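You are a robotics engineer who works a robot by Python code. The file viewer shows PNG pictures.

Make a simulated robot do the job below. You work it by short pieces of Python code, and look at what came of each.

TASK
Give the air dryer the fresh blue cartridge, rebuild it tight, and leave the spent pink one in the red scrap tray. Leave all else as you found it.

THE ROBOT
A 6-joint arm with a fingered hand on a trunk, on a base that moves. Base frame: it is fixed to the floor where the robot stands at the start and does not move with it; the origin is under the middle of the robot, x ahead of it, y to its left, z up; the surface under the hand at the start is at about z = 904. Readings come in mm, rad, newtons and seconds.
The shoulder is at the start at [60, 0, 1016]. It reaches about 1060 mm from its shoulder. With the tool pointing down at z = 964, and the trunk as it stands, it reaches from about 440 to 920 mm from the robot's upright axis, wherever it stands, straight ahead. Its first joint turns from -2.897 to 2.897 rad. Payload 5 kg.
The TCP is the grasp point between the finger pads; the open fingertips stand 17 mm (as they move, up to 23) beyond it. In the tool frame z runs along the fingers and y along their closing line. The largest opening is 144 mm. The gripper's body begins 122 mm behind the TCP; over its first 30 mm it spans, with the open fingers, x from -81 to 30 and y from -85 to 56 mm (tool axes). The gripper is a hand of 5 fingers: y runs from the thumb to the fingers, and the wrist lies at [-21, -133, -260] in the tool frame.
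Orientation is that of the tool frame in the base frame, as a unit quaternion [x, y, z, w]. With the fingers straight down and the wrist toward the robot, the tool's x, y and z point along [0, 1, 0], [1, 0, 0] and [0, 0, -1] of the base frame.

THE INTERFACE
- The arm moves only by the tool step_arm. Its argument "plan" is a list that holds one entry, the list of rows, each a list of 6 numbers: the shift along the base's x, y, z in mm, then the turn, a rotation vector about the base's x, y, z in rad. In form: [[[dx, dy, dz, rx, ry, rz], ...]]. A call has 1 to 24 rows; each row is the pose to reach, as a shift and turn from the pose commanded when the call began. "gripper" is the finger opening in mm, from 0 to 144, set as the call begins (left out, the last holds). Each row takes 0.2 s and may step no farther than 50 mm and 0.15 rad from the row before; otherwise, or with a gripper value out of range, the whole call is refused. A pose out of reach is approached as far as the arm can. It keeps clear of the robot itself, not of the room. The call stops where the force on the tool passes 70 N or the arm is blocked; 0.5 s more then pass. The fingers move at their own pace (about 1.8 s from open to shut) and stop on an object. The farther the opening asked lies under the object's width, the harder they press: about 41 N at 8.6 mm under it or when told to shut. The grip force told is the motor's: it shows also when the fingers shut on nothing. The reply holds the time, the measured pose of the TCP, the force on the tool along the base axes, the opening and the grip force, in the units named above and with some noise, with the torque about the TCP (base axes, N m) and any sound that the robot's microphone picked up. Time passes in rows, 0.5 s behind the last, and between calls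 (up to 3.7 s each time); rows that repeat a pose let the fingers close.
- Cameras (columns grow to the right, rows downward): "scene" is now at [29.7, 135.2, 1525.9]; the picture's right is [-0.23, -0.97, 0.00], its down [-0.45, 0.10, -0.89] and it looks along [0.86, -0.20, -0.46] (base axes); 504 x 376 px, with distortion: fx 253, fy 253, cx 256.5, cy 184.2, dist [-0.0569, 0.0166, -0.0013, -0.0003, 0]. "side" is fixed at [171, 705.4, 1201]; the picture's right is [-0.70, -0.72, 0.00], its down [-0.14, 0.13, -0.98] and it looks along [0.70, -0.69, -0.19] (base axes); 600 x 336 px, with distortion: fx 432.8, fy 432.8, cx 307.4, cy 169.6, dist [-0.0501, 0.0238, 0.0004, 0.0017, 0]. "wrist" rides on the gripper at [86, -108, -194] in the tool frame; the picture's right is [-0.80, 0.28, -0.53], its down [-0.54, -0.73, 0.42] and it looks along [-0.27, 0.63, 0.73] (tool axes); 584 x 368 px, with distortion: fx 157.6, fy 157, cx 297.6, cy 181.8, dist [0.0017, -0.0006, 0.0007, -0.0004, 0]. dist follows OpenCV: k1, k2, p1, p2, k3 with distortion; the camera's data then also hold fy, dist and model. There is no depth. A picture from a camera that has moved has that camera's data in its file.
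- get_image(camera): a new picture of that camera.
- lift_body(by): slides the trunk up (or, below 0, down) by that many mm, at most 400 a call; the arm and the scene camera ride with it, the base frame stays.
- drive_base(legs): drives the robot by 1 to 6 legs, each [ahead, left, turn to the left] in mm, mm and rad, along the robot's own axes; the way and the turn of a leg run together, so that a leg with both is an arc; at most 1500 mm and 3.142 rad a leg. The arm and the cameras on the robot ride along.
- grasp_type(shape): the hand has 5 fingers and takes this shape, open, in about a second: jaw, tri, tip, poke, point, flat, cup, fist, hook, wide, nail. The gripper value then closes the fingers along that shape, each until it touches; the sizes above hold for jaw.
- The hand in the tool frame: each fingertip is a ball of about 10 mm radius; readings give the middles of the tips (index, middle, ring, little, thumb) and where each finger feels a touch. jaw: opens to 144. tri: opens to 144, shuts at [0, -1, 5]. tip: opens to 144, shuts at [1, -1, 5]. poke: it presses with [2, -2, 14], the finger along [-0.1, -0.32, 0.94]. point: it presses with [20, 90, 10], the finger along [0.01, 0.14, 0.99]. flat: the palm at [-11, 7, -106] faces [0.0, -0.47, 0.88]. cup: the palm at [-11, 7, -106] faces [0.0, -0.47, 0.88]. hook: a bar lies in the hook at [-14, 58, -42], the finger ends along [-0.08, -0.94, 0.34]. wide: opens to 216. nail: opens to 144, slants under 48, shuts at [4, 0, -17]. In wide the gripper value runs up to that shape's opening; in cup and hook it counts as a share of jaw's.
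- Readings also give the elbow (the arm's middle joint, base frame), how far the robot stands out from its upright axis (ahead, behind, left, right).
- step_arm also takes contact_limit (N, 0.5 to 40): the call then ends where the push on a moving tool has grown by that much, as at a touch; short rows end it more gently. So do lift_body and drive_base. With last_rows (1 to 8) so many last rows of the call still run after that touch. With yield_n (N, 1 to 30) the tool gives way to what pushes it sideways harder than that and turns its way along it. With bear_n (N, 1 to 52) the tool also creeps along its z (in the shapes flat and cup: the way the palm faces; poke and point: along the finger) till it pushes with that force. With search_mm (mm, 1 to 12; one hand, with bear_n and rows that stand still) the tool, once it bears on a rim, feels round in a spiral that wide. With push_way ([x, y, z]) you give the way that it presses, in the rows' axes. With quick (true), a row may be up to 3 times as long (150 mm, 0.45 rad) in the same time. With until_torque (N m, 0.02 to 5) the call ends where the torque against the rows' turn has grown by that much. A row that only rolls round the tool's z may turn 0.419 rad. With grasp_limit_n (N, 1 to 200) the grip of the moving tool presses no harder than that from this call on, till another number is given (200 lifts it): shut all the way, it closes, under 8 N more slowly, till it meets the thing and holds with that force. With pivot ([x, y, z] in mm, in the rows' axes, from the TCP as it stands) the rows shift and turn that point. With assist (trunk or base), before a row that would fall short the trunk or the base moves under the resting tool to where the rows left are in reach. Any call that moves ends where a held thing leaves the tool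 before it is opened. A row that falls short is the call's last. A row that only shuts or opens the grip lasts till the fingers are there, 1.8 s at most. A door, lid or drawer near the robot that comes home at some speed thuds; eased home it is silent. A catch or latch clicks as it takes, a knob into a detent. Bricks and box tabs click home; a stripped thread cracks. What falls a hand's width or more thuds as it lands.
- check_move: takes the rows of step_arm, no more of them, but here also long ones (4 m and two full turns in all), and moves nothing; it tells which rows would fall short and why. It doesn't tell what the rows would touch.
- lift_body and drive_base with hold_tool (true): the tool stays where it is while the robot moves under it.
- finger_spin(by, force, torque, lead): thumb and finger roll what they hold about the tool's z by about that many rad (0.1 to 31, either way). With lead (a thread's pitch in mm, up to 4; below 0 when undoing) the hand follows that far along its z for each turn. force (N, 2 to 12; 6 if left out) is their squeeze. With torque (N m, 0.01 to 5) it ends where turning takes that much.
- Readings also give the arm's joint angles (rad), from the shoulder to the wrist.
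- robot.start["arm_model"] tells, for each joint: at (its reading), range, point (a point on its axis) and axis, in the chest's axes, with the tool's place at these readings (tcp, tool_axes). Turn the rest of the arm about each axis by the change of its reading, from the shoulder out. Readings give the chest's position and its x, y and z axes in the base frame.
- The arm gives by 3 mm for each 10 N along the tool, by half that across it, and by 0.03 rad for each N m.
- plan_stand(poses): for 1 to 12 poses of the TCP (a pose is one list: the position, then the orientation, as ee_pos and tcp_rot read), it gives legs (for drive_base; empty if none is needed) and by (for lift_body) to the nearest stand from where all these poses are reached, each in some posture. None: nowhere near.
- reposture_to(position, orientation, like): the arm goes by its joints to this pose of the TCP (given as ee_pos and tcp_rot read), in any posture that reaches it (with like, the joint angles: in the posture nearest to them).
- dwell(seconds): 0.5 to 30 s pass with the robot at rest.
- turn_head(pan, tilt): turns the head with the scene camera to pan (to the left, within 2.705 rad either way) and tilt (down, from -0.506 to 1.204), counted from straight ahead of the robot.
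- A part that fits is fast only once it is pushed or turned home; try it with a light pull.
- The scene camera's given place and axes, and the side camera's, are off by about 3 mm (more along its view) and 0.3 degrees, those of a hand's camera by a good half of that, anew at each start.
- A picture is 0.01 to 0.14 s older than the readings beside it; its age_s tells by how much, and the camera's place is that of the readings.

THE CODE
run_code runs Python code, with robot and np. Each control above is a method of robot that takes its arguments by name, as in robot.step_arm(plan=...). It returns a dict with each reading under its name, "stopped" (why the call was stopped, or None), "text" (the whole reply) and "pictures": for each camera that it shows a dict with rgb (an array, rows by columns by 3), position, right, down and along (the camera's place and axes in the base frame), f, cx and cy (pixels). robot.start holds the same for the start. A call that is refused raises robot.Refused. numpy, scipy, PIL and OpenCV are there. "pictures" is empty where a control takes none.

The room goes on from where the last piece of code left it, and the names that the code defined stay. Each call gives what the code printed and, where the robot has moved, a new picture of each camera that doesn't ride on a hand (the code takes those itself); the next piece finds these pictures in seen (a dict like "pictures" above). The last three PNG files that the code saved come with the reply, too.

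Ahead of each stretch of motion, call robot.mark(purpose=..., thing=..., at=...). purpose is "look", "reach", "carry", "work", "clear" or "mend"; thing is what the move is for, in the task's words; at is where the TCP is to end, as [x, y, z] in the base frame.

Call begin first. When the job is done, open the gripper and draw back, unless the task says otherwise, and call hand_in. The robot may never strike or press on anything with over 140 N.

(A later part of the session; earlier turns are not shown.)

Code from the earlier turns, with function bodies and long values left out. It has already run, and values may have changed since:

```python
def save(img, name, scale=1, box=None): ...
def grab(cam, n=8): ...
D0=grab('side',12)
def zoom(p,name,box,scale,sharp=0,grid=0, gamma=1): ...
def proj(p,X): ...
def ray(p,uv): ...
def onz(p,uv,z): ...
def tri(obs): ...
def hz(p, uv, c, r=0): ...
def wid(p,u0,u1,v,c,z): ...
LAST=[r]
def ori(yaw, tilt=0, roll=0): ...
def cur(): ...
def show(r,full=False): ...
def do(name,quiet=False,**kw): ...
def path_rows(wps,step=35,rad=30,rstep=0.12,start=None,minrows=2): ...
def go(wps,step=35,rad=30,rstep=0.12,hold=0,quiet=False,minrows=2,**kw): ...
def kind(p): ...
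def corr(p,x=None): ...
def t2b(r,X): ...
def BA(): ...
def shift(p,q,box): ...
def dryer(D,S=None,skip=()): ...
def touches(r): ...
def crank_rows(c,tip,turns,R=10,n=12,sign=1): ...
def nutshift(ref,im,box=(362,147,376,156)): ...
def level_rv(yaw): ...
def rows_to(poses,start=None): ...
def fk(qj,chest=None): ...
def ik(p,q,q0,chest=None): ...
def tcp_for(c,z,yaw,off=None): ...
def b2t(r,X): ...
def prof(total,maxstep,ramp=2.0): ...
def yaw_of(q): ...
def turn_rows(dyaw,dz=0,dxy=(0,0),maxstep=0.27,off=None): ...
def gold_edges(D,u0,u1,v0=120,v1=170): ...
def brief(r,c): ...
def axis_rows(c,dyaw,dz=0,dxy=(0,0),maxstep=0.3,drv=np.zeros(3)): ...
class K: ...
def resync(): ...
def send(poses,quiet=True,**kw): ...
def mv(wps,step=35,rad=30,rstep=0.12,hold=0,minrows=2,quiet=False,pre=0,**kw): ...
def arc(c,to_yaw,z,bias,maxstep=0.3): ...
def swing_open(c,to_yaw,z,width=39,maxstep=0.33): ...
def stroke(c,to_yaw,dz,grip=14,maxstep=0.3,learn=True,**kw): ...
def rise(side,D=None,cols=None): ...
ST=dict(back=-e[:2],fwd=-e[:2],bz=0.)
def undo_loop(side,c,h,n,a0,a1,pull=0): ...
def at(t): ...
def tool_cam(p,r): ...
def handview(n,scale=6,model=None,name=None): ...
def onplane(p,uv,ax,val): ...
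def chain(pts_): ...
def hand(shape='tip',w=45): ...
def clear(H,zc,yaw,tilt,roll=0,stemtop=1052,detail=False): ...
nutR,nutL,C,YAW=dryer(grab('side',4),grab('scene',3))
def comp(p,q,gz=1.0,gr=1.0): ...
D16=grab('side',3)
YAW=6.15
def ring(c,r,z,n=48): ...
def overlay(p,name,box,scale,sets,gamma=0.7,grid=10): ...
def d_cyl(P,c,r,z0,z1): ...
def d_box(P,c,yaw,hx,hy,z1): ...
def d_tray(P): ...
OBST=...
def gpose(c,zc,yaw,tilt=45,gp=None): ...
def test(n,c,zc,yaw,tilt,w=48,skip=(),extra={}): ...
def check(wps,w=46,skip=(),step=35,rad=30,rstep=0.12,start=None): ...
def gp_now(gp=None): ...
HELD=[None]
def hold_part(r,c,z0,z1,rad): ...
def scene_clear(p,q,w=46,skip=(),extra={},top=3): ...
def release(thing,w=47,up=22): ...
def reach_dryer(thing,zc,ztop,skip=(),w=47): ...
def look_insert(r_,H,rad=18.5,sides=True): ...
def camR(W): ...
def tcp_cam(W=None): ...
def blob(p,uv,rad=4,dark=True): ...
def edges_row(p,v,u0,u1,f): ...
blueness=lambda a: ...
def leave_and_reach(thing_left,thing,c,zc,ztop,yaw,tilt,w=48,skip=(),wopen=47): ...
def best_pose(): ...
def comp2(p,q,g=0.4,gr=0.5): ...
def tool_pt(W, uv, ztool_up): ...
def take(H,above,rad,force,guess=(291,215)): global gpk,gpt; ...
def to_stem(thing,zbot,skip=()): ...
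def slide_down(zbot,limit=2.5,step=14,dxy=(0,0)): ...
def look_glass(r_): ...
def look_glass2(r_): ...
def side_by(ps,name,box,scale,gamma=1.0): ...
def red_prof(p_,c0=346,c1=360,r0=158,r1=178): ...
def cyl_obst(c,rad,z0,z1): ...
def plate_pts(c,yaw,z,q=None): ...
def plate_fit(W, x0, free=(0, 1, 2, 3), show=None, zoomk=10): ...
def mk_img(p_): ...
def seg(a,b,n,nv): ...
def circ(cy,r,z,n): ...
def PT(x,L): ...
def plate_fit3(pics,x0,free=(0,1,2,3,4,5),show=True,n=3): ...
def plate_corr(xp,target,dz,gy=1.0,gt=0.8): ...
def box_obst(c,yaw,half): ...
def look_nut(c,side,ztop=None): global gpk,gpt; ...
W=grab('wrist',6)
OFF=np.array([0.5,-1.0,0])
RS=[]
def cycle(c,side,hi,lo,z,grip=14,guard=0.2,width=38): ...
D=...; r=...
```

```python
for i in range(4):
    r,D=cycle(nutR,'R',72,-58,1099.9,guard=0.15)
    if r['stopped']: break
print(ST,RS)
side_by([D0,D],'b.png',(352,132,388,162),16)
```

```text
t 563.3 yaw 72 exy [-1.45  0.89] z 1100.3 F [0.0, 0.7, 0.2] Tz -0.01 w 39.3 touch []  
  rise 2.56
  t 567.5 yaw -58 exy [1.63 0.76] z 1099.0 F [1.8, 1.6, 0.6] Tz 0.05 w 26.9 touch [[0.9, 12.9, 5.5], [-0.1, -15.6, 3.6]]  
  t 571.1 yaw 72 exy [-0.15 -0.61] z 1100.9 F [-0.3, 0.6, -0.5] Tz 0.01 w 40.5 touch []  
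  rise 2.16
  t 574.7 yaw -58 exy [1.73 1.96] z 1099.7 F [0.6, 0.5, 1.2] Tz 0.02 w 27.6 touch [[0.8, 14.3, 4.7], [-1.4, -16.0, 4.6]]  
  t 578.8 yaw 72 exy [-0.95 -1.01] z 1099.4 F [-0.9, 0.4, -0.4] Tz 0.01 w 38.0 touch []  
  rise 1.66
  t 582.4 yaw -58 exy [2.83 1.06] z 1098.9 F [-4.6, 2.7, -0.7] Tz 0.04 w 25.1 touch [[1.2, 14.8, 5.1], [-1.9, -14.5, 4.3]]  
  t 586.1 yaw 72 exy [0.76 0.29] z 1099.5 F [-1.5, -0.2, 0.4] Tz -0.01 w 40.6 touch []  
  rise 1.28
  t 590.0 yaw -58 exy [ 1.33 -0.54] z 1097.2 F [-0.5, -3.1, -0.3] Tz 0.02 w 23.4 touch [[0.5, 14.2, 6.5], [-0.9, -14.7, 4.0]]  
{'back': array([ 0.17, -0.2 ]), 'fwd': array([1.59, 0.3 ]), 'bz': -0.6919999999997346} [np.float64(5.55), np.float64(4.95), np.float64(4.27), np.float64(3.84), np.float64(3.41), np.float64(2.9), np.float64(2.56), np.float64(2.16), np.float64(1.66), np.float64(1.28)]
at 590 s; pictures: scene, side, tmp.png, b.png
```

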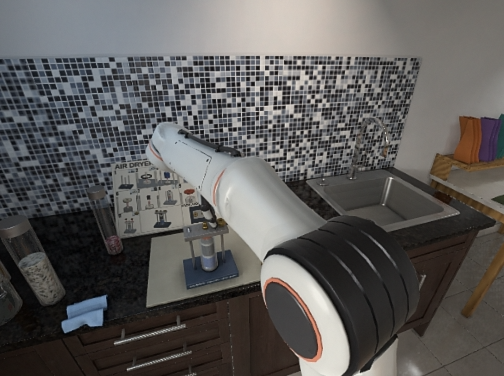

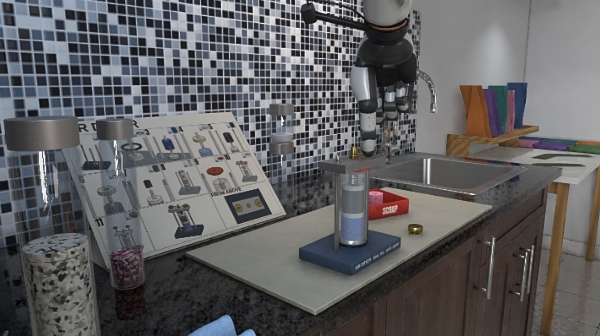

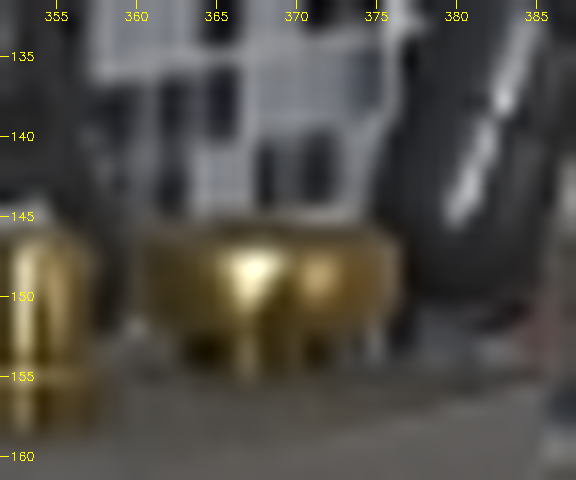

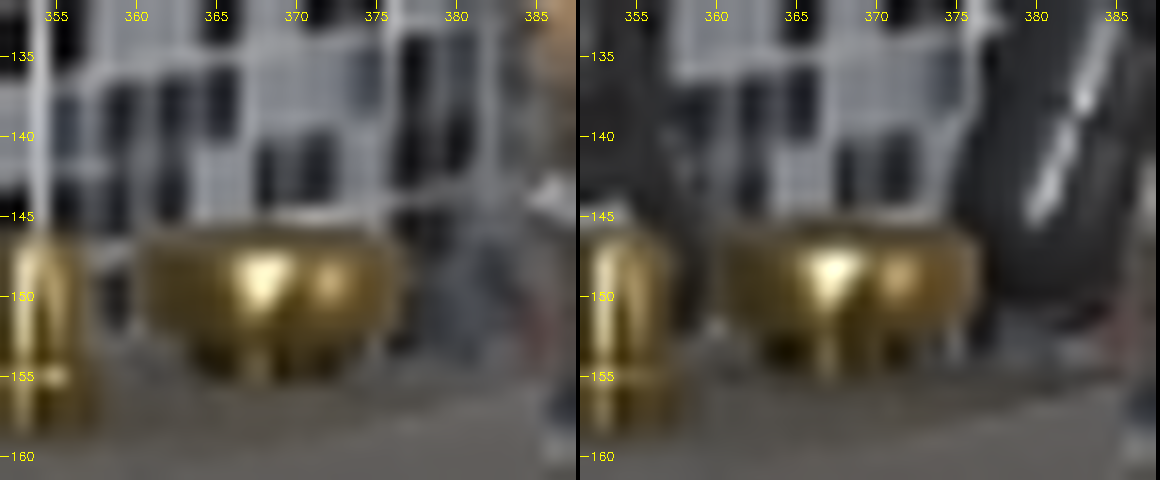

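```python
r,D=cycle(nutR,'R',72,-58,1099.9,guard=0.13)
if not r['stopped']:
    r,e=swing_open(nutR,72,1099.9,width=38)
    D=grab('side',8); RS.append(rise('R',D)); print(RS[-1])
    r,e=stroke(nutR,-58,-0.3,grip=14,maxstep=0.2,until_torque=0.12)
print(r['ft_torque'],r.get('sound'))
D2=grab('side',8); print(rise('R',D2))
side_by([D0,D,D2],'b.png',(352,132,388,162),11)
```

```text
t 593.7 yaw 72 exy [ 0.66 -0.01] z 1099.0 F [0.1, 0.1, 0.5] Tz -0.01 w 40.9 touch []  
  rise 0.95
  t 597.5 yaw -58 exy [1.02 2.06] z 1098.9 F [0.4, -1.3, 0.6] Tz 0.06 w 26.0 touch [[0.4, 14.1, 4.4], [-1.0, -15.1, 4.7]]  
  t 601.2 yaw 72 exy [-0.45 -1.01] z 1099.2 F [-0.1, 0.4, 0.9] Tz -0.01 w 38.4 touch []  
0.29
  t 605.2 yaw -58 exy [0.73 1.96] z 1099.5 F [3.7, 0.1, -0.4] Tz 0.04 w 24.4 touch [[-0.2, 14.1, 5.6], [-1.0, -15.9, 5.0]]  
[0.0, 0.02, 0.04] None
-0.48
at 605 s; pictures: scene, side, tmp.png, b.png
```

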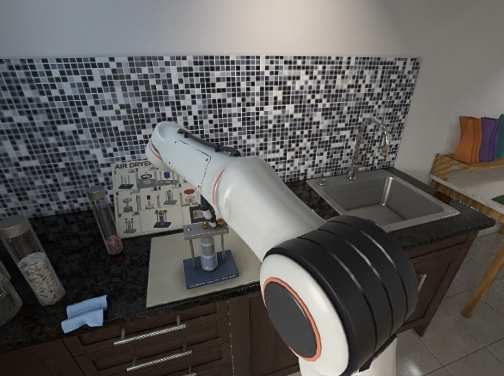

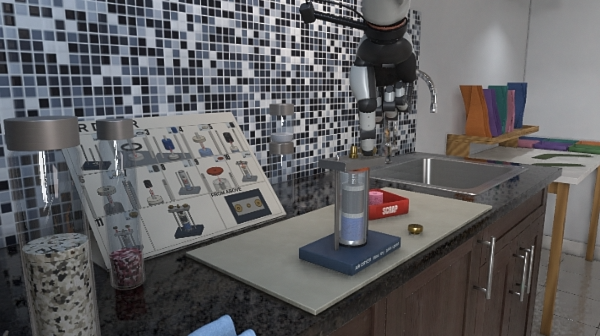

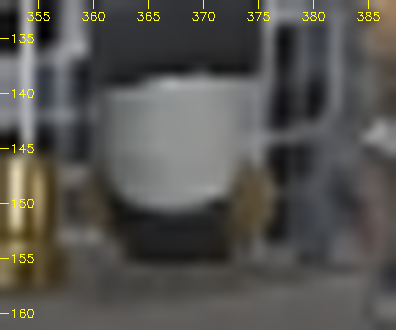

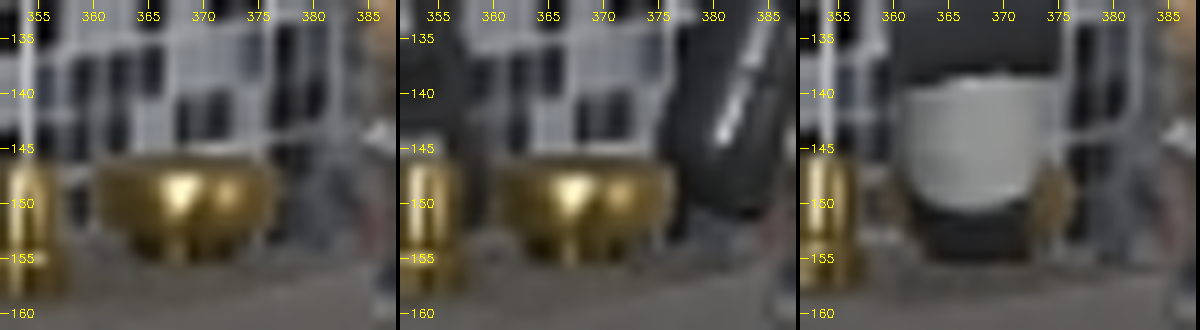

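```python
D2=grab('side',12)
def edge_v(p_,c0,c1,r0,r1):
    a=p_['f32'][r0:r1,c0:c1].mean(2); g=np.abs(np.diff(a,axis=0)).mean(1); i=g.argmax(); lo=max(0,i-1); w=g[lo:i+2]; return r0+0.5+(w*np.arange(lo,lo+len(w))).sum()/w.sum()
import cv2
def shift_ecc(A,B,box):
    x0,y0,x1,y1=box; a=A['f32'][y0:y1,x0:x1].mean(2).astype('f4'); b=B['f32'].mean(2).astype('f4')
    M=np.array([[1,0,x0],[0,1,y0]],'f4')
    try: cc,M=cv2.findTransformECC(a,b,M,cv2.MOTION_TRANSLATION,(3,100,1e-5),None,1); return (M[:,2]-[x0,y0]).round(2),round(cc,3)
    except Exception as e: return None
for nm,B in [('D16',D16),('before last',D),('now',D2)]:
    print(nm,'left end',shift_ecc(D0,B,(321,166,333,174)),'mid',shift_ecc(D0,B,(341,166,356,175)),'right end',shift_ecc(D0,B,(371,162,384,169)),'base',shift_ecc(D0,B,(340,250,400,278)))
side_by([D0,D2],'b.png',(312,140,392,180),7)
```

```text
D16 left end (array([0.01, 0.11]), 0.915) mid (array([-0.11, -0.14]), 0.967) right end (array([-0.55,  0.07]), 0.858) base (array([-0.02, -0.08]), 0.989)
before last left end (array([ 0.28, -0.38]), 0.926) mid (array([ 1.08, -0.61]), 0.891) right end (array([-0.16,  0.04]), 0.974) base (array([ 0.01, -0.07]), 0.991)
now left end (array([ 0.19, -1.92]), 0.786) mid (array([-0.15, -1.46]), 0.782) right end (array([-0.32, -0.03]), 0.942) base (array([ 0.  , -0.04]), 0.988)
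at 605 s; pictures: tmp.png, b.png
```

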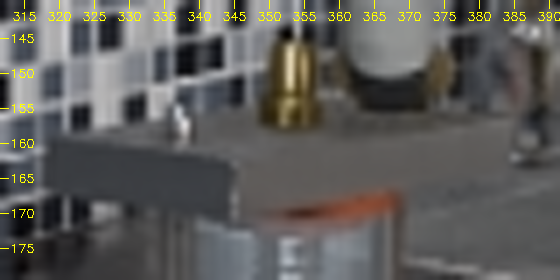

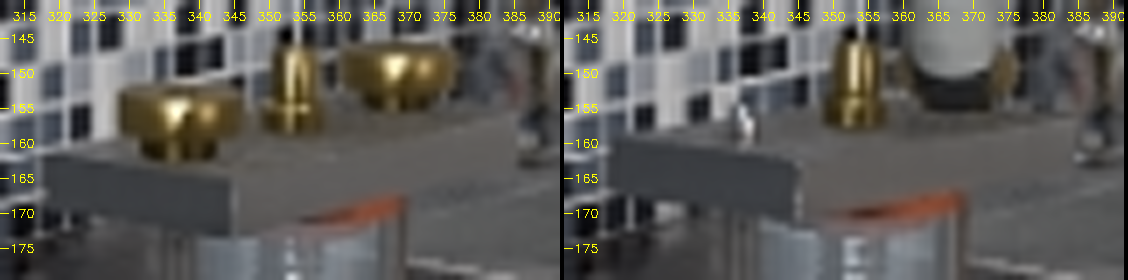

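```python
robot.mark(purpose="mend",thing="right thumb nut",at=[float(nutR[0]),float(nutR[1]),1099.5])
Dtilt=D2; Dbl=D
r=send(arc(nutR,66,K.p[2]+0.4,ST['back'],0.25)); e=brief(r,nutR)
D=grab('side',16)
def ends(B,A=None):
    A=A or D16
    return dict(left=shift_ecc(A,B,(321,160,334,175)),corner=shift_ecc(A,B,(340,163,351,176)),right=shift_ecc(A,B,(371,160,384,169)),base=shift_ecc(A,B,(340,250,400,278)))
for nm,B in [('D0',D0),('before last',Dbl),('tilt',Dtilt),('now',D)]: print(nm,ends(B))
print(rise('R',D), r["joints allow a turn about the tool's z of"])
side_by([D16,D],'b.png',(312,140,392,180),7)
```

```text
t 607.8 yaw 66 exy [0.36 0.07] z 1099.1 F [0.5, -1.5, 1.2] Tz -0.02 w 24.5 touch [[-0.4, 14.4, 5.0], [2.0, -16.1, 5.8]]  
D0 {'left': (array([-0.49, -0.1 ]), 0.844), 'corner': (array([0.22, 0.15]), 0.967), 'right': (array([ 0.57, -0.16]), 0.812), 'base': (array([0.  , 0.08]), 0.989)}
before last {'left': (array([ 0.43, -0.4 ]), 0.877), 'corner': (array([ 1.11, -0.46]), 0.894), 'right': (array([ 0.39, -0.12]), 0.852), 'base': (array([ 0.02, -0.02]), 0.994)}
tilt {'left': (array([ 0.37, -2.4 ]), 0.718), 'corner': (array([ 0.15, -1.85]), 0.84), 'right': (array([ 0.06, -0.14]), 0.819), 'base': (array([0.03, 0.01]), 0.998)}
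now {'left': (array([ 0.47, -0.67]), 0.84), 'corner': (array([ 0.26, -0.63]), 0.921), 'right': (array([-0.03,  0.03]), 0.856), 'base': (array([ 0.04, -0.02]), 0.993)}
0.45 [3.142, -0.698]
at 608 s; pictures: scene, side, tmp.png, b.png
```

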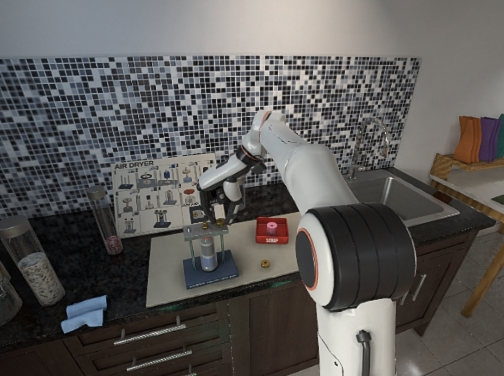

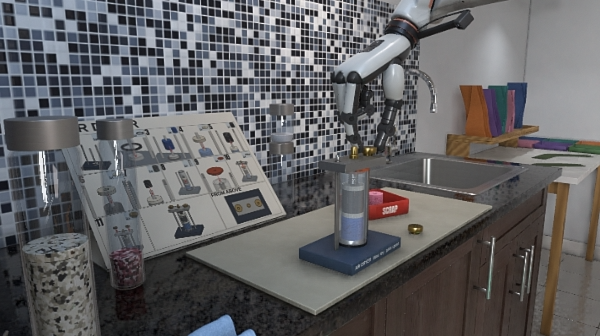

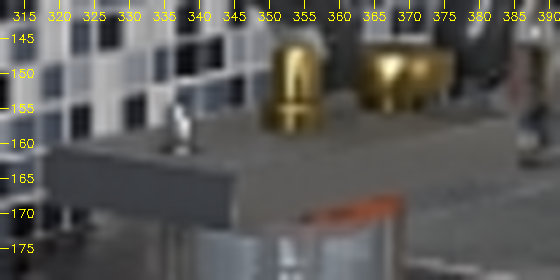

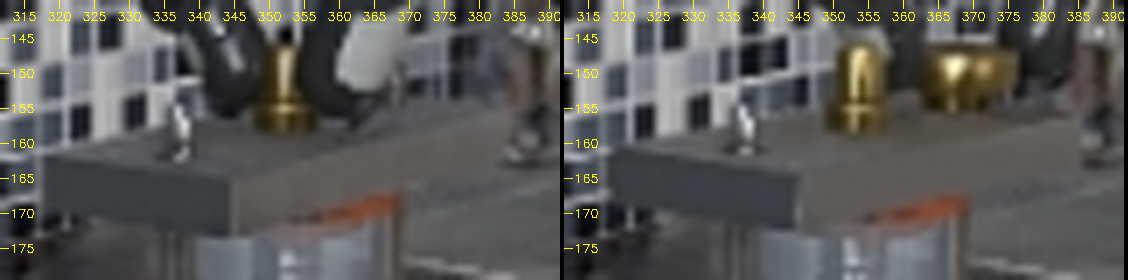

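```python
print(robot.start['arm_model'] if False else '', r['joint angles'])
am=robot.start['arm_model']
try: print([j['range'] for j in am['joints']])
except Exception as e: print(type(am), am.keys() if hasattr(am,'keys') else am)
for y in (106,112,118,124):
    rows=rows_to(arc(nutR,y,K.p[2]+0.15,ST['back'],0.25),(K.p,K.q))
    t=robot.check_move(plan=[rows])['text']; print(y,t[:300].replace('\n',' | '))
    p_,q_=tcp_for(nutR,1099.5,YAW+y); print(scene_clear(p_,q_,38,skip=('rodR','plateD')))
```

```text
[0.059, 0.312, 0.0, 1.302, 0.136, 1.653, -1.89]
<class 'dict'> dict_keys(['at', 'range', 'point', 'axis', 'slides', 'tcp', 'tool_axes'])
106 every row is in reach | fingertips at the last pose, as now bent (base frame): [[631.0, 120.0, 1094.0], [651.0, 102.0, 1184.0], [674.0, 107.0, 1192.0], [690.0, 112.0, 1200.0], [646.0, 77.0, 1096.0]]
[(-0.2, 'nipple', 'index'), (15.5, 'glassD', 'index'), (24.8, 'stem', 'index')]
112 every row is in reach | fingertips at the last pose, as now bent (base frame): [[629.0, 119.0, 1094.0], [651.0, 103.0, 1184.0], [673.0, 111.0, 1192.0], [689.0, 118.0, 1200.0], [648.0, 78.0, 1096.0]]
[(3.2, 'nipple', 'index'), (15.5, 'glassD', 'index'), (25.9, 'stem', 'index')]
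118 would fall short: row 6 (row 6: joint 6 at its end (1 is at the shoulder); short by 2.0 mm and 0.087 rad; the last pose is in reach with the trunk moved by 100.0 mm; with assist the robot looks for a place from which the rows are in reach) | fingertips at the last pose, as now bent (base frame): [[627
[(6.8, 'nipple', 'index'), (15.5, 'glassD', 'index'), (27.4, 'stem', 'index')]
124 would fall short: row 6, 7 (row 6: joint 6 at its end (1 is at the shoulder); short by 1.0 mm and 0.14 rad; the last pose is in reach with the trunk moved by 150.0 mm; with assist the robot looks for a place from which the rows are in reach) | fingertips at the last pose, as now bent (base frame): [[6
[(10.5, 'nipple', 'index'), (15.5, 'glassD', 'index'), (29.1, 'stem', 'index')]
at 608 s; pictures: scene, side
```

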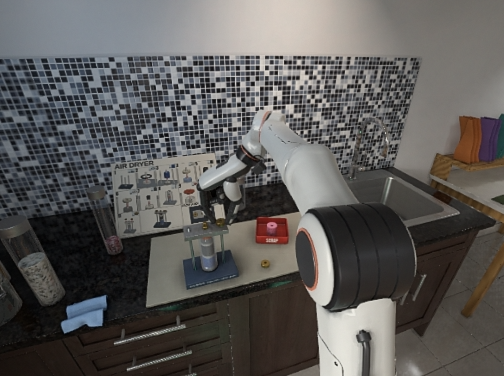

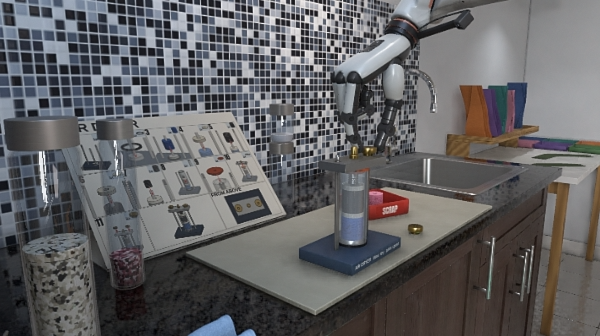

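```python
r=send(arc(nutR,112,K.p[2]+0.15,ST['back']+[0,-0.3],0.2)); e=brief(r,nutR)
D=grab('side',20)
print('now',ends(D)); print('vs D0',ends(D,D0))
side_by([D16,D],'b.png',(312,140,392,180),7)
```

```text
t 609.7 yaw 112 exy [ 0.77 -0.25] z 1099.6 F [-1.7, -2.0, 1.5] Tz 0.0 w 23.7 touch [[0.9, 13.0, 6.1], [2.2, -16.4, 6.4]]  
now {'left': (array([ 0.45, -0.18]), 0.92), 'corner': (array([ 0.72, -0.19]), 0.929), 'right': (array([-0.14,  0.02]), 0.834), 'base': (array([ 0.05, -0.03]), 0.995)}
vs D0 {'left': (array([ 0.4 , -0.16]), 0.786), 'corner': (array([ 0.59, -0.34]), 0.921), 'right': (array([-0.41,  0.11]), 0.939), 'base': (array([ 0.03, -0.07]), 0.991)}
at 610 s; pictures: scene, side, tmp.png, b.png
```

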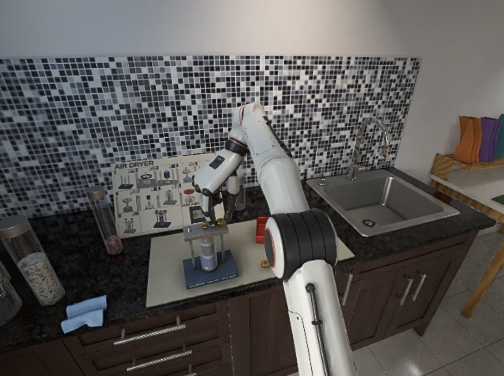

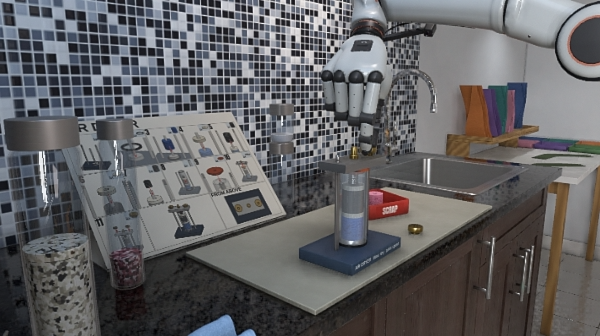

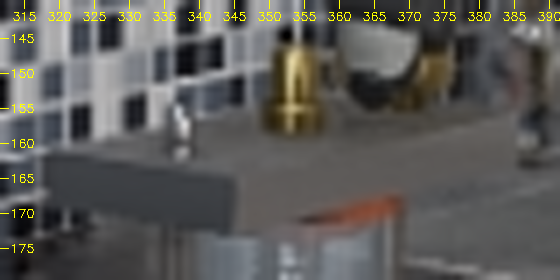

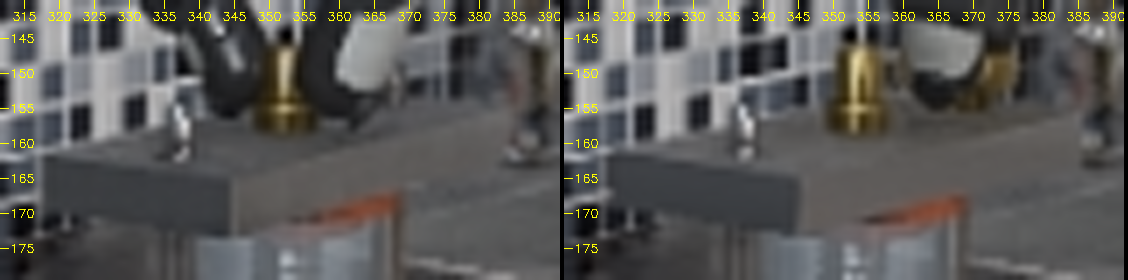

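```python
HELD[0]=None
OBST['nutRD']=cyl_obst(nutR,15,1080,1096)
st=(K.p+[0,0,24],K.q)
qn=ori(6); NLc=np.array([616.0,-32.6]); pn=np.r_[NLc,926.0]-qn.apply([0.4,-0.8,0])
wps=[(st[0]+[-3,-25,18],ori(YAW+95),25),(np.r_[pn[:2]+[4,10],1095],ori(52),60),(np.r_[pn[:2],985],ori(10),30),(np.r_[pn[:2],952],qn)]
print(check([st],w=36,step=12,skip=('rodR',))); print(check(wps,w=40,step=34,rstep=0.145,start=st))
rows=path_rows(wps,34,30,0.145,start=st); print(np.abs(np.diff(np.vstack([np.zeros(6),rows]),axis=0)).max(0), np.linalg.norm(np.diff(rows[:,3:],axis=0),axis=1).max())
```

```text
rows 4 worst [((3.0, 'nutRD', 'thumb'), 0), ((7.3, 'nutRD', 'index'), 1), ((10.8, 'nipple', 'index'), 2)] min q6 2.67952426156609 min q4 0.5483056533347449 max dq 0.10233918036802825
3.0
rows 17 worst [((7.5, 'NL', 'index'), 16), ((11.5, 'NL', 'index'), 15), ((13.8, 'nipple', 'index'), 0)] min q6 0.5580358447041766 min q4 0.5779047182343215 max dq 0.227511028698272
7.5
[ 2.5  16.   24.9   0.    0.    0.14] 0.14021142187774638
at 610 s; pictures: none, as the robot has not moved
```

```python
robot.mark(purpose="clear",thing="right thumb nut",at=st[0].tolist())
r=mv([st],pre=1,step=12,gripper=35,quiet=True); print(r['ft_force'],r['width'],r.get('touch'),r['stopped'])
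robot.mark(purpose="reach",thing="left thumb nut",at=pn.tolist())
r=mv(wps,step=34,rstep=0.135,gripper=42)
W=grab('wrist',8); D=grab('side',20); S=grab('scene',8); Dflat=D
h=blob(W,proj(corr(W),np.array([[*NLc,922.3]]))[0],5); hn=onz(corr(W),h,922.3); print(h,hn)
print(ends(D),rise('R',D)); print(dryer(D,S),nutR,nutL)
overlay(W,'a.png',(255,190,325,260),13,[(ring(NLc,14,922.3),(255,255,0)),(ring(NLc,4,922.3,12),(255,255,0))],grid=10)
side_by([D0,D],'b.png',(312,140,392,180),7)
```

```text
[-0.3, -0.2, -0.1] 34.0 None None
t: 615.6 | ee_pos: [613.6, -31.9, 939.0] | tcp_rot: [0.673, 0.74, -0.004, 0.0] | ft_force: [0.0, -0.3, -0.3] | ft_torque: [0.01, -0.01, 0.0] | width: 38.9 | finger_force: 0.0 | fingertips: [[0.9, 30.7, 6.0], [-12.3, -6.0, -67.0], [-36.0, -11.0, -78.9], [-52.0, -11.7, -88.0], [0.2, -31.9, 4.9]] | joint angles: [0.152, 0.037, 0.0, 2.046, 0.195, 0.525, -0.632] | joints allow a turn about the tool's z of: [0.0, -1.92]
   err [ -3.24   1.01 -13.  ] [-0.34  0.31 -0.57]
[288.94 217.96] [615.45 -33.75 922.3 ]
{'left': (array([ 0.46, -0.45]), 0.862), 'corner': (array([ 0.63, -0.28]), 0.853), 'right': (array([ 0.07, -0.17]), 0.731), 'base': (array([ 0.01, -0.02]), 0.998)} 0.26
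dryer shift [0.61 0.19] 0.5492144834686199 n 6 rms 0.07274796569059055
(array([638.95,  98.94]), array([629.27, 190.55]), array([634.11, 144.74]), np.float64(6.04921448346862)) [639.05  98.94] [629.29 190.54]
at 616 s; pictures: scene, side, a.png, tmp.png, b.png
```

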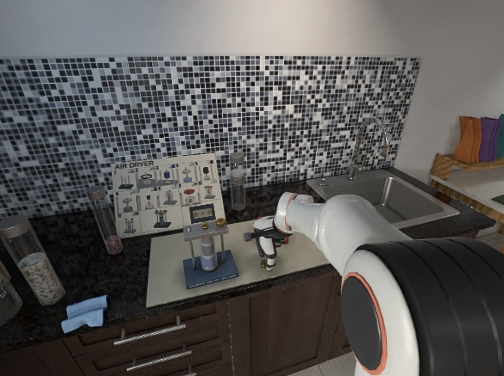

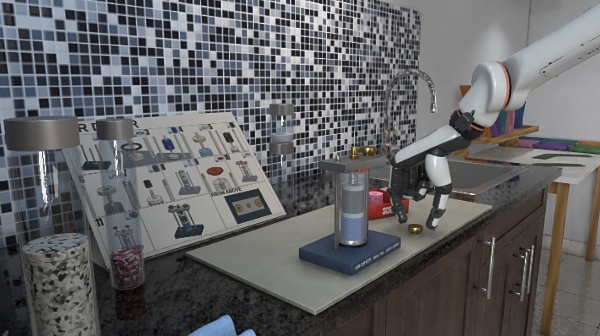

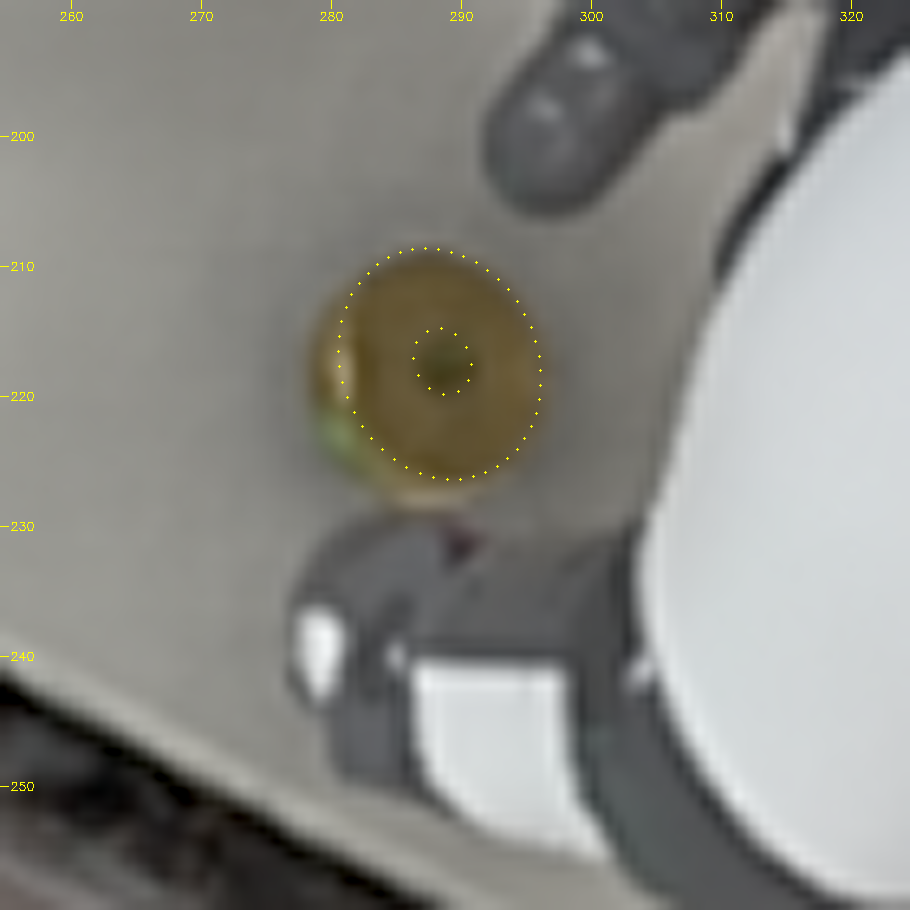

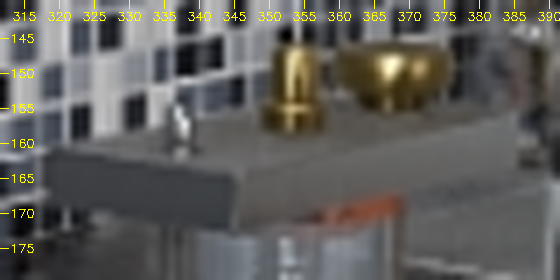

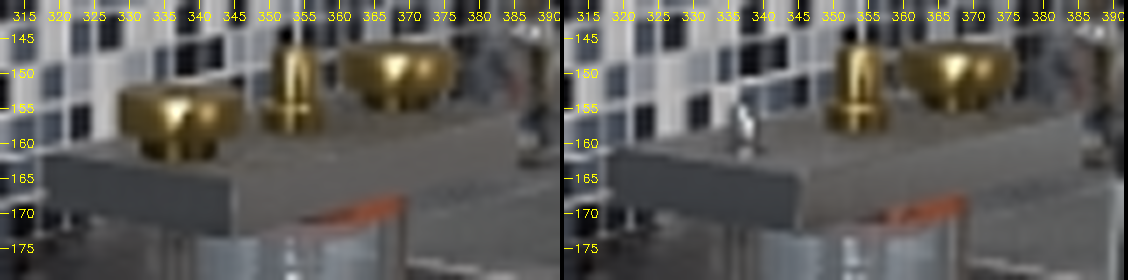

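```python
for x in LAST[-3:]:
    print(x['t'],x['ee_pos'],x['ft_force'],x['joint angles'],x['stopped']); print('   ',x['text'][-420:].replace('\n',' | '))
print(K.p, best_pose()[0], yaw_of(best_pose()[1]))
```

```text
609.7 [639.8, 99.8, 1099.6] [-1.7, -2.0, 1.5] [0.012, 0.703, 0.0, 0.712, -0.475, 2.634, -2.983] None
    t angles: [0.012, 0.703, 0.0, 0.712, -0.475, 2.634, -2.983] | elbow: [320.2, -2.2, 1261.3] | joints allow a turn about the tool's z of: [3.84, 0.0] | trunk travel left (down, up): [-425.0, 165.0] | robot x, y, heading: [-1.2, -0.2, 0.0] | stands out: [789.0, 319.0, 319.0, 319.0] | chest position: [0.9, 1.5, 1015.8] | chest axes: [[1.0, -0.0001, -0.0014], [0.0001, 1.0, -0.0003], [0.0014, 0.0003, 1.0]] | head pan, tilt: [-0.23, 0.476]
611.7 [638.1, 100.7, 1112.3] [-0.3, -0.2, -0.1] [0.012, 0.717, 0.0, 0.663, -0.536, 2.717, -3.028] None
    m can: row 4 (row 4: joint 6 at its end (1 is at the shoulder); short by 10.0 mm and 0.017 rad) | joints allow a turn about the tool's z of: [3.84, 0.0] | trunk travel left (down, up): [-425.0, 165.0] | robot x, y, heading: [-1.2, -0.2, 0.0] | stands out: [788.0, 319.0, 319.0, 319.0] | chest position: [1.1, 1.7, 1015.7] | chest axes: [[1.0, 0.0, -0.0015], [0.0, 1.0, -0.0005], [0.0015, 0.0005, 1.0]] | head pan, tilt: [-0.23, 0.476]
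615.6 [613.6, -31.9, 939.0] [0.0, -0.3, -0.3] [0.152, 0.037, 0.0, 2.046, 0.195, 0.525, -0.632] None
    ]] | joint angles: [0.152, 0.037, 0.0, 2.046, 0.195, 0.525, -0.632] | elbow: [108.9, -7.8, 1367.1] | joints allow a turn about the tool's z of: [0.0, -1.92] | trunk travel left (down, up): [-425.0, 165.0] | robot x, y, heading: [-1.2, -0.2, 0.0] | stands out: [679.0, 319.0, 319.0, 319.0] | chest position: [0.3, 1.5, 1015.8] | chest axes: [[1.0, 0.0, -0.0008], [0.0, 1.0, -0.0003], [0.0008, 0.0003, 1.0]] | head pan, tilt: [-0.23, 0.476]
[616.84 -32.91 952.  ] [614.02 -32.15 938.74] 5.439417122648388
at 616 s; pictures: none, as the robot has not moved
```

```python
K.p,K.q=best_pose()
nutR,nutL,C,YAW=dryer(D,S)
NLc=np.array([615.6,-33.3]); qn=ori(5.5); pn=np.r_[NLc,926.3]-qn.apply([0.4,-0.8,0]); print(pn-K.p)
r=mv([(pn,qn)],step=7,gripper=38,quiet=True); print(r['ee_pos'],r['ft_force'],r.get('touch'),r['width'])
W=grab('wrist',8); h=blob(W,(291.5,216),5); pc,qc=tcp_cam(W); pb,qb=best_pose(); print(h,pc,pb); print(tool_pt(W,h,922.3-(pb[2]-4.8))[0])
zoom(W,'a.png',(265,185,325,245),15,grid=5,gamma=0.7)
```

```text
dryer shift [0.61 0.19] 0.5492144834686199 n 6 rms 0.07274796569059055
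[  2.42  -1.48 -12.44]
[616.8, -35.0, 927.0] [-0.5, 0.4, -0.2] None 36.3
[291.38 218.75] [617.12 -32.54 927.31] [616.96 -33.77 927.15]
[-0.87 -3.97  4.84]
at 616 s; pictures: scene, side, a.png
```

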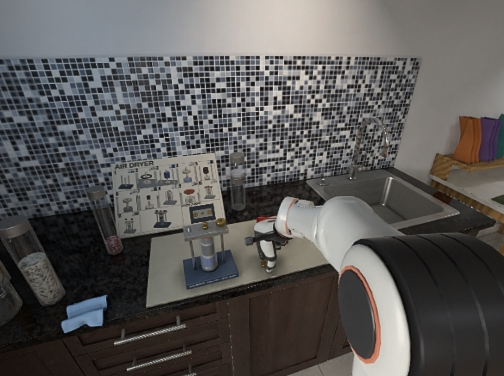

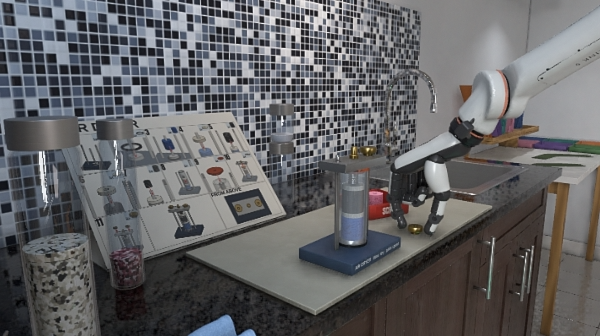

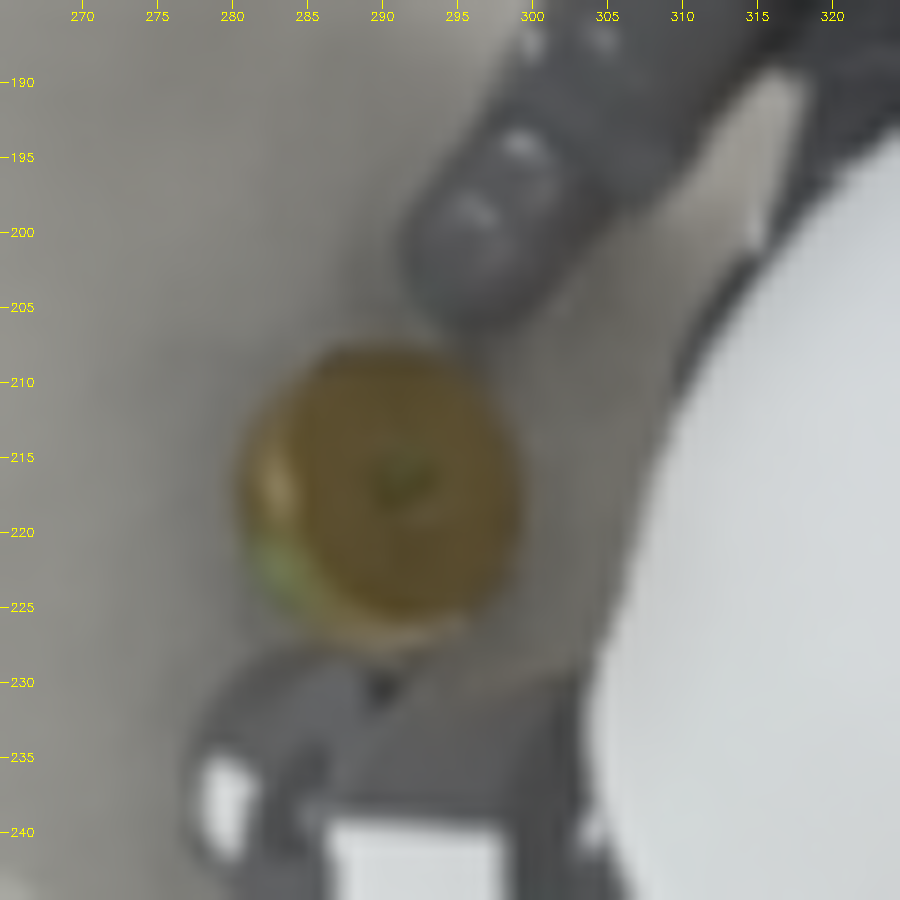

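```python
r=send([(K.p+[-0.4,0.2,-1.0],K.q)]*2,gripper=0,grasp_limit_n=14); print(r['width'],r['finger_force'],r.get('touch'),r['ft_force'],r['ee_pos'],r['fingertips'])
W=grab('wrist',10); pb,qb=best_pose(); print(pb)
D=grab('side',6)
zoom(W,'a.png',(265,185,325,245),15,grid=5,gamma=0.6)
zoom(D,'b.png',(390,205,440,245),18,grid=5)
```

```text
21.9 13.7 [[-0.2, 13.0, 6.0], None, None, None, [-0.2, -17.2, 4.1]] [-0.1, 0.6, -0.6] [616.7, -34.5, 926.5] [[0.0, 21.6, 5.9], [-12.3, -6.0, -67.0], [-36.0, -11.0, -78.9], [-50.5, -11.3, -87.7], [0.0, -26.1, 4.3]]
[616.55 -33.77 926.71]
at 617 s; pictures: scene, side, a.png, b.png
```

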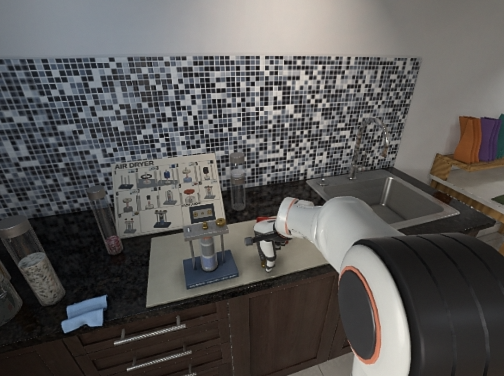

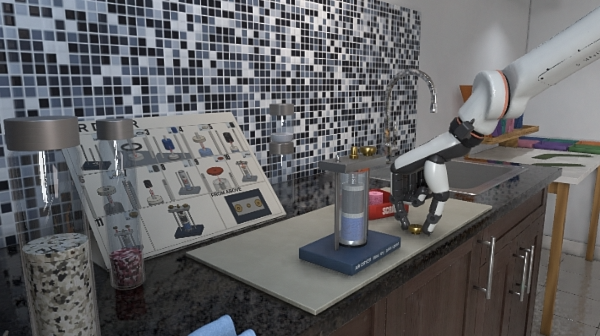

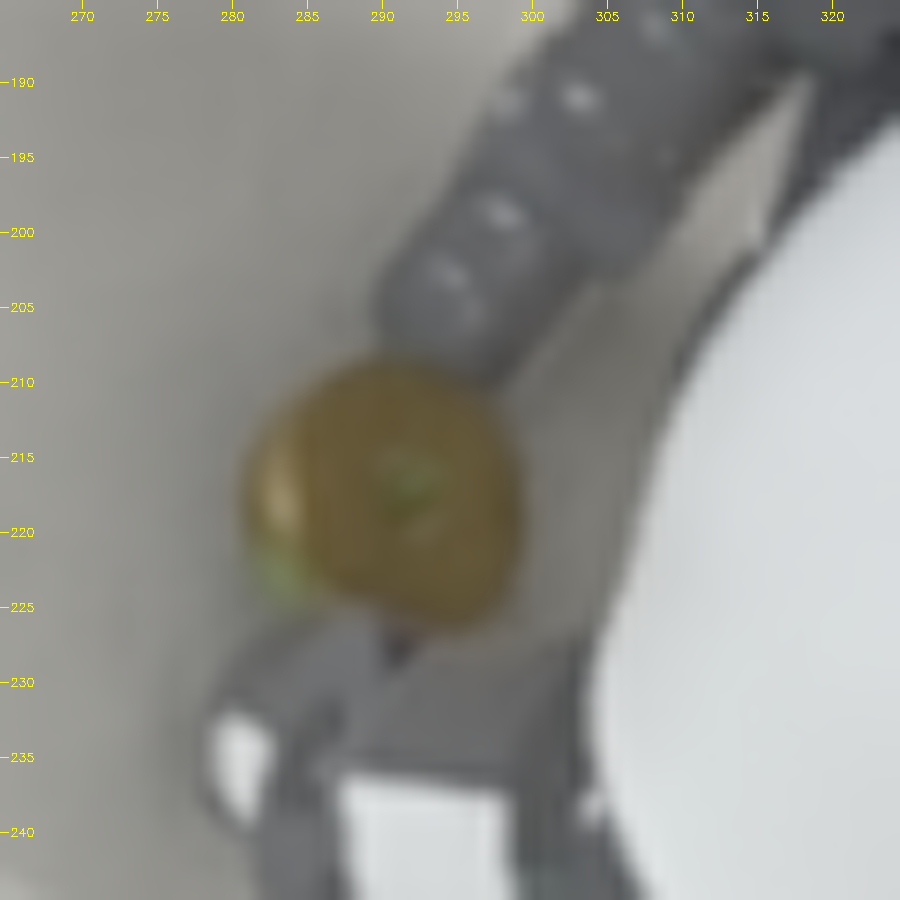

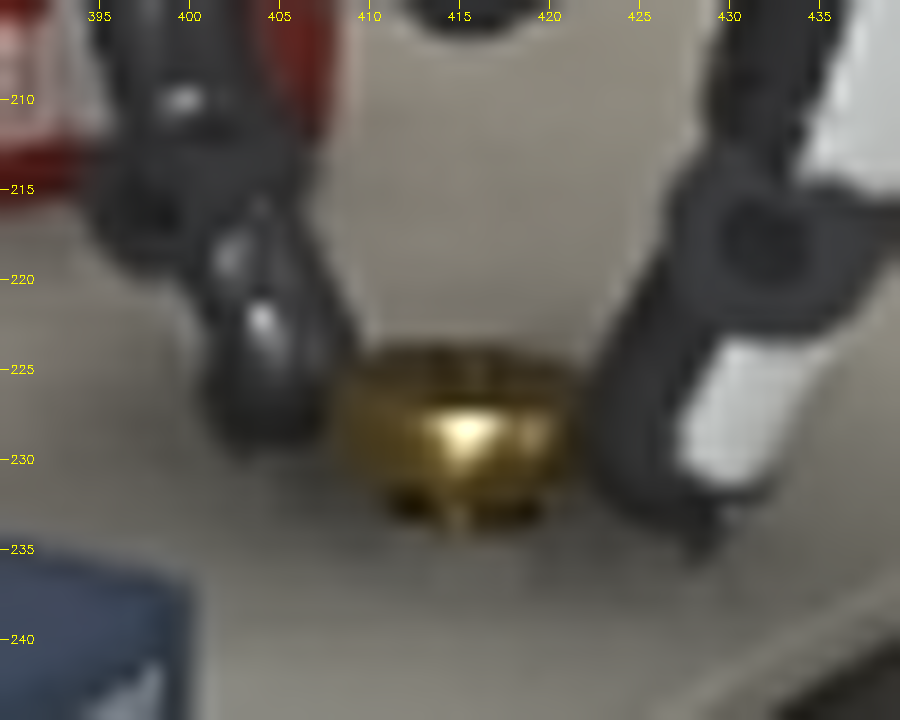

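```python
gpt=np.array([0.1,-2.6,3.0]); gpk=gpt+[0,0,15]
OBST.pop('NL',None)
HELD[0]=np.array([[gpt[0]+11*np.cos(a),gpt[1]+11*np.sin(a),z] for a in np.linspace(0,6.28,12) for z in (7,11)]+[[gpt[0],gpt[1],15]])
q=ori(YAW+58); p=np.r_[nutL,1095.0]-q.apply(gpk); print(p)
wps=[(K.p+[0,3,70],ori(12),40),(np.r_[620,20,1145],ori(35),70),(np.r_[p[:2],1145],q,25),(p,q)]
print(check(wps,w=24,skip=('mat',),step=32,rstep=0.13)); print(check(wps,w=24,skip=('mat','rodL'),step=32,rstep=0.13))
robot.mark(purpose="carry",thing="left thumb nut",at=[float(p[0]),float(p[1]),1103.0])
r=mv(wps,step=31,rstep=0.13); print(r['text'][-300:] if 'short' in r['text'] else '')
print(r.get('touch'),r['width'])
D,W,S=look_nut(nutL,'L')
```

```text
[ 630.49  192.84 1113.  ]
rows 16 worst [((4.5, 'rodL', 'part'), 15), ((9.6, 'rodL', 'part'), 14), ((24.8, 'rodL', 'part'), 13)] min q6 0.5032156648713679 min q4 1.3112543784941888 max dq 0.11648456720877087
4.5
rows 16 worst [((14.5, 'plateD', 'part'), 15), ((17.3, 'nipple', 'thumb'), 14), ((25.0, 'nipple', 'thumb'), 13)] min q6 0.5032156648713679 min q4 1.3112543784941888 max dq 0.11648456720877087
14.5
t: 621.4 | ee_pos: [630.5, 192.8, 1113.1] | tcp_rot: [0.224, 0.975, 0.001, 0.001] | ft_force: [0.2, -0.6, -0.5] | ft_torque: [0.0, -0.01, -0.02] | width: 23.8 | finger_force: 14.3 | fingertips: [[0.0, 21.6, 5.9], [-12.0, -3.3, -82.6], [-34.9, -7.2, -91.5], [-52.5, -7.9, -100.3], [0.0, -24.2, 4.3]] | touch: [[-1.0, 14.9, 6.2], -, -, -, [1.6, -15.6, 4.0]] | joint angles: [-0.117, 0.243, 0.0, 1.363, 0.164, 1.431, -1.529] | joints allow a turn about the tool's z of: [2.793, -1.047]
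   err [ 0.01 -0.04  0.1 ] [ 0.09 -0.14  0.07]

[[-1.0, 14.9, 6.2], None, None, None, [1.6, -15.6, 4.0]] 23.8
bottom [ 629.53  190.59 1095.9 ] top [ 629.51  190.57 1110.9 ] rod [629.27 190.55]
at 621 s; pictures: scene, side, a.png, b.png, c.png
```

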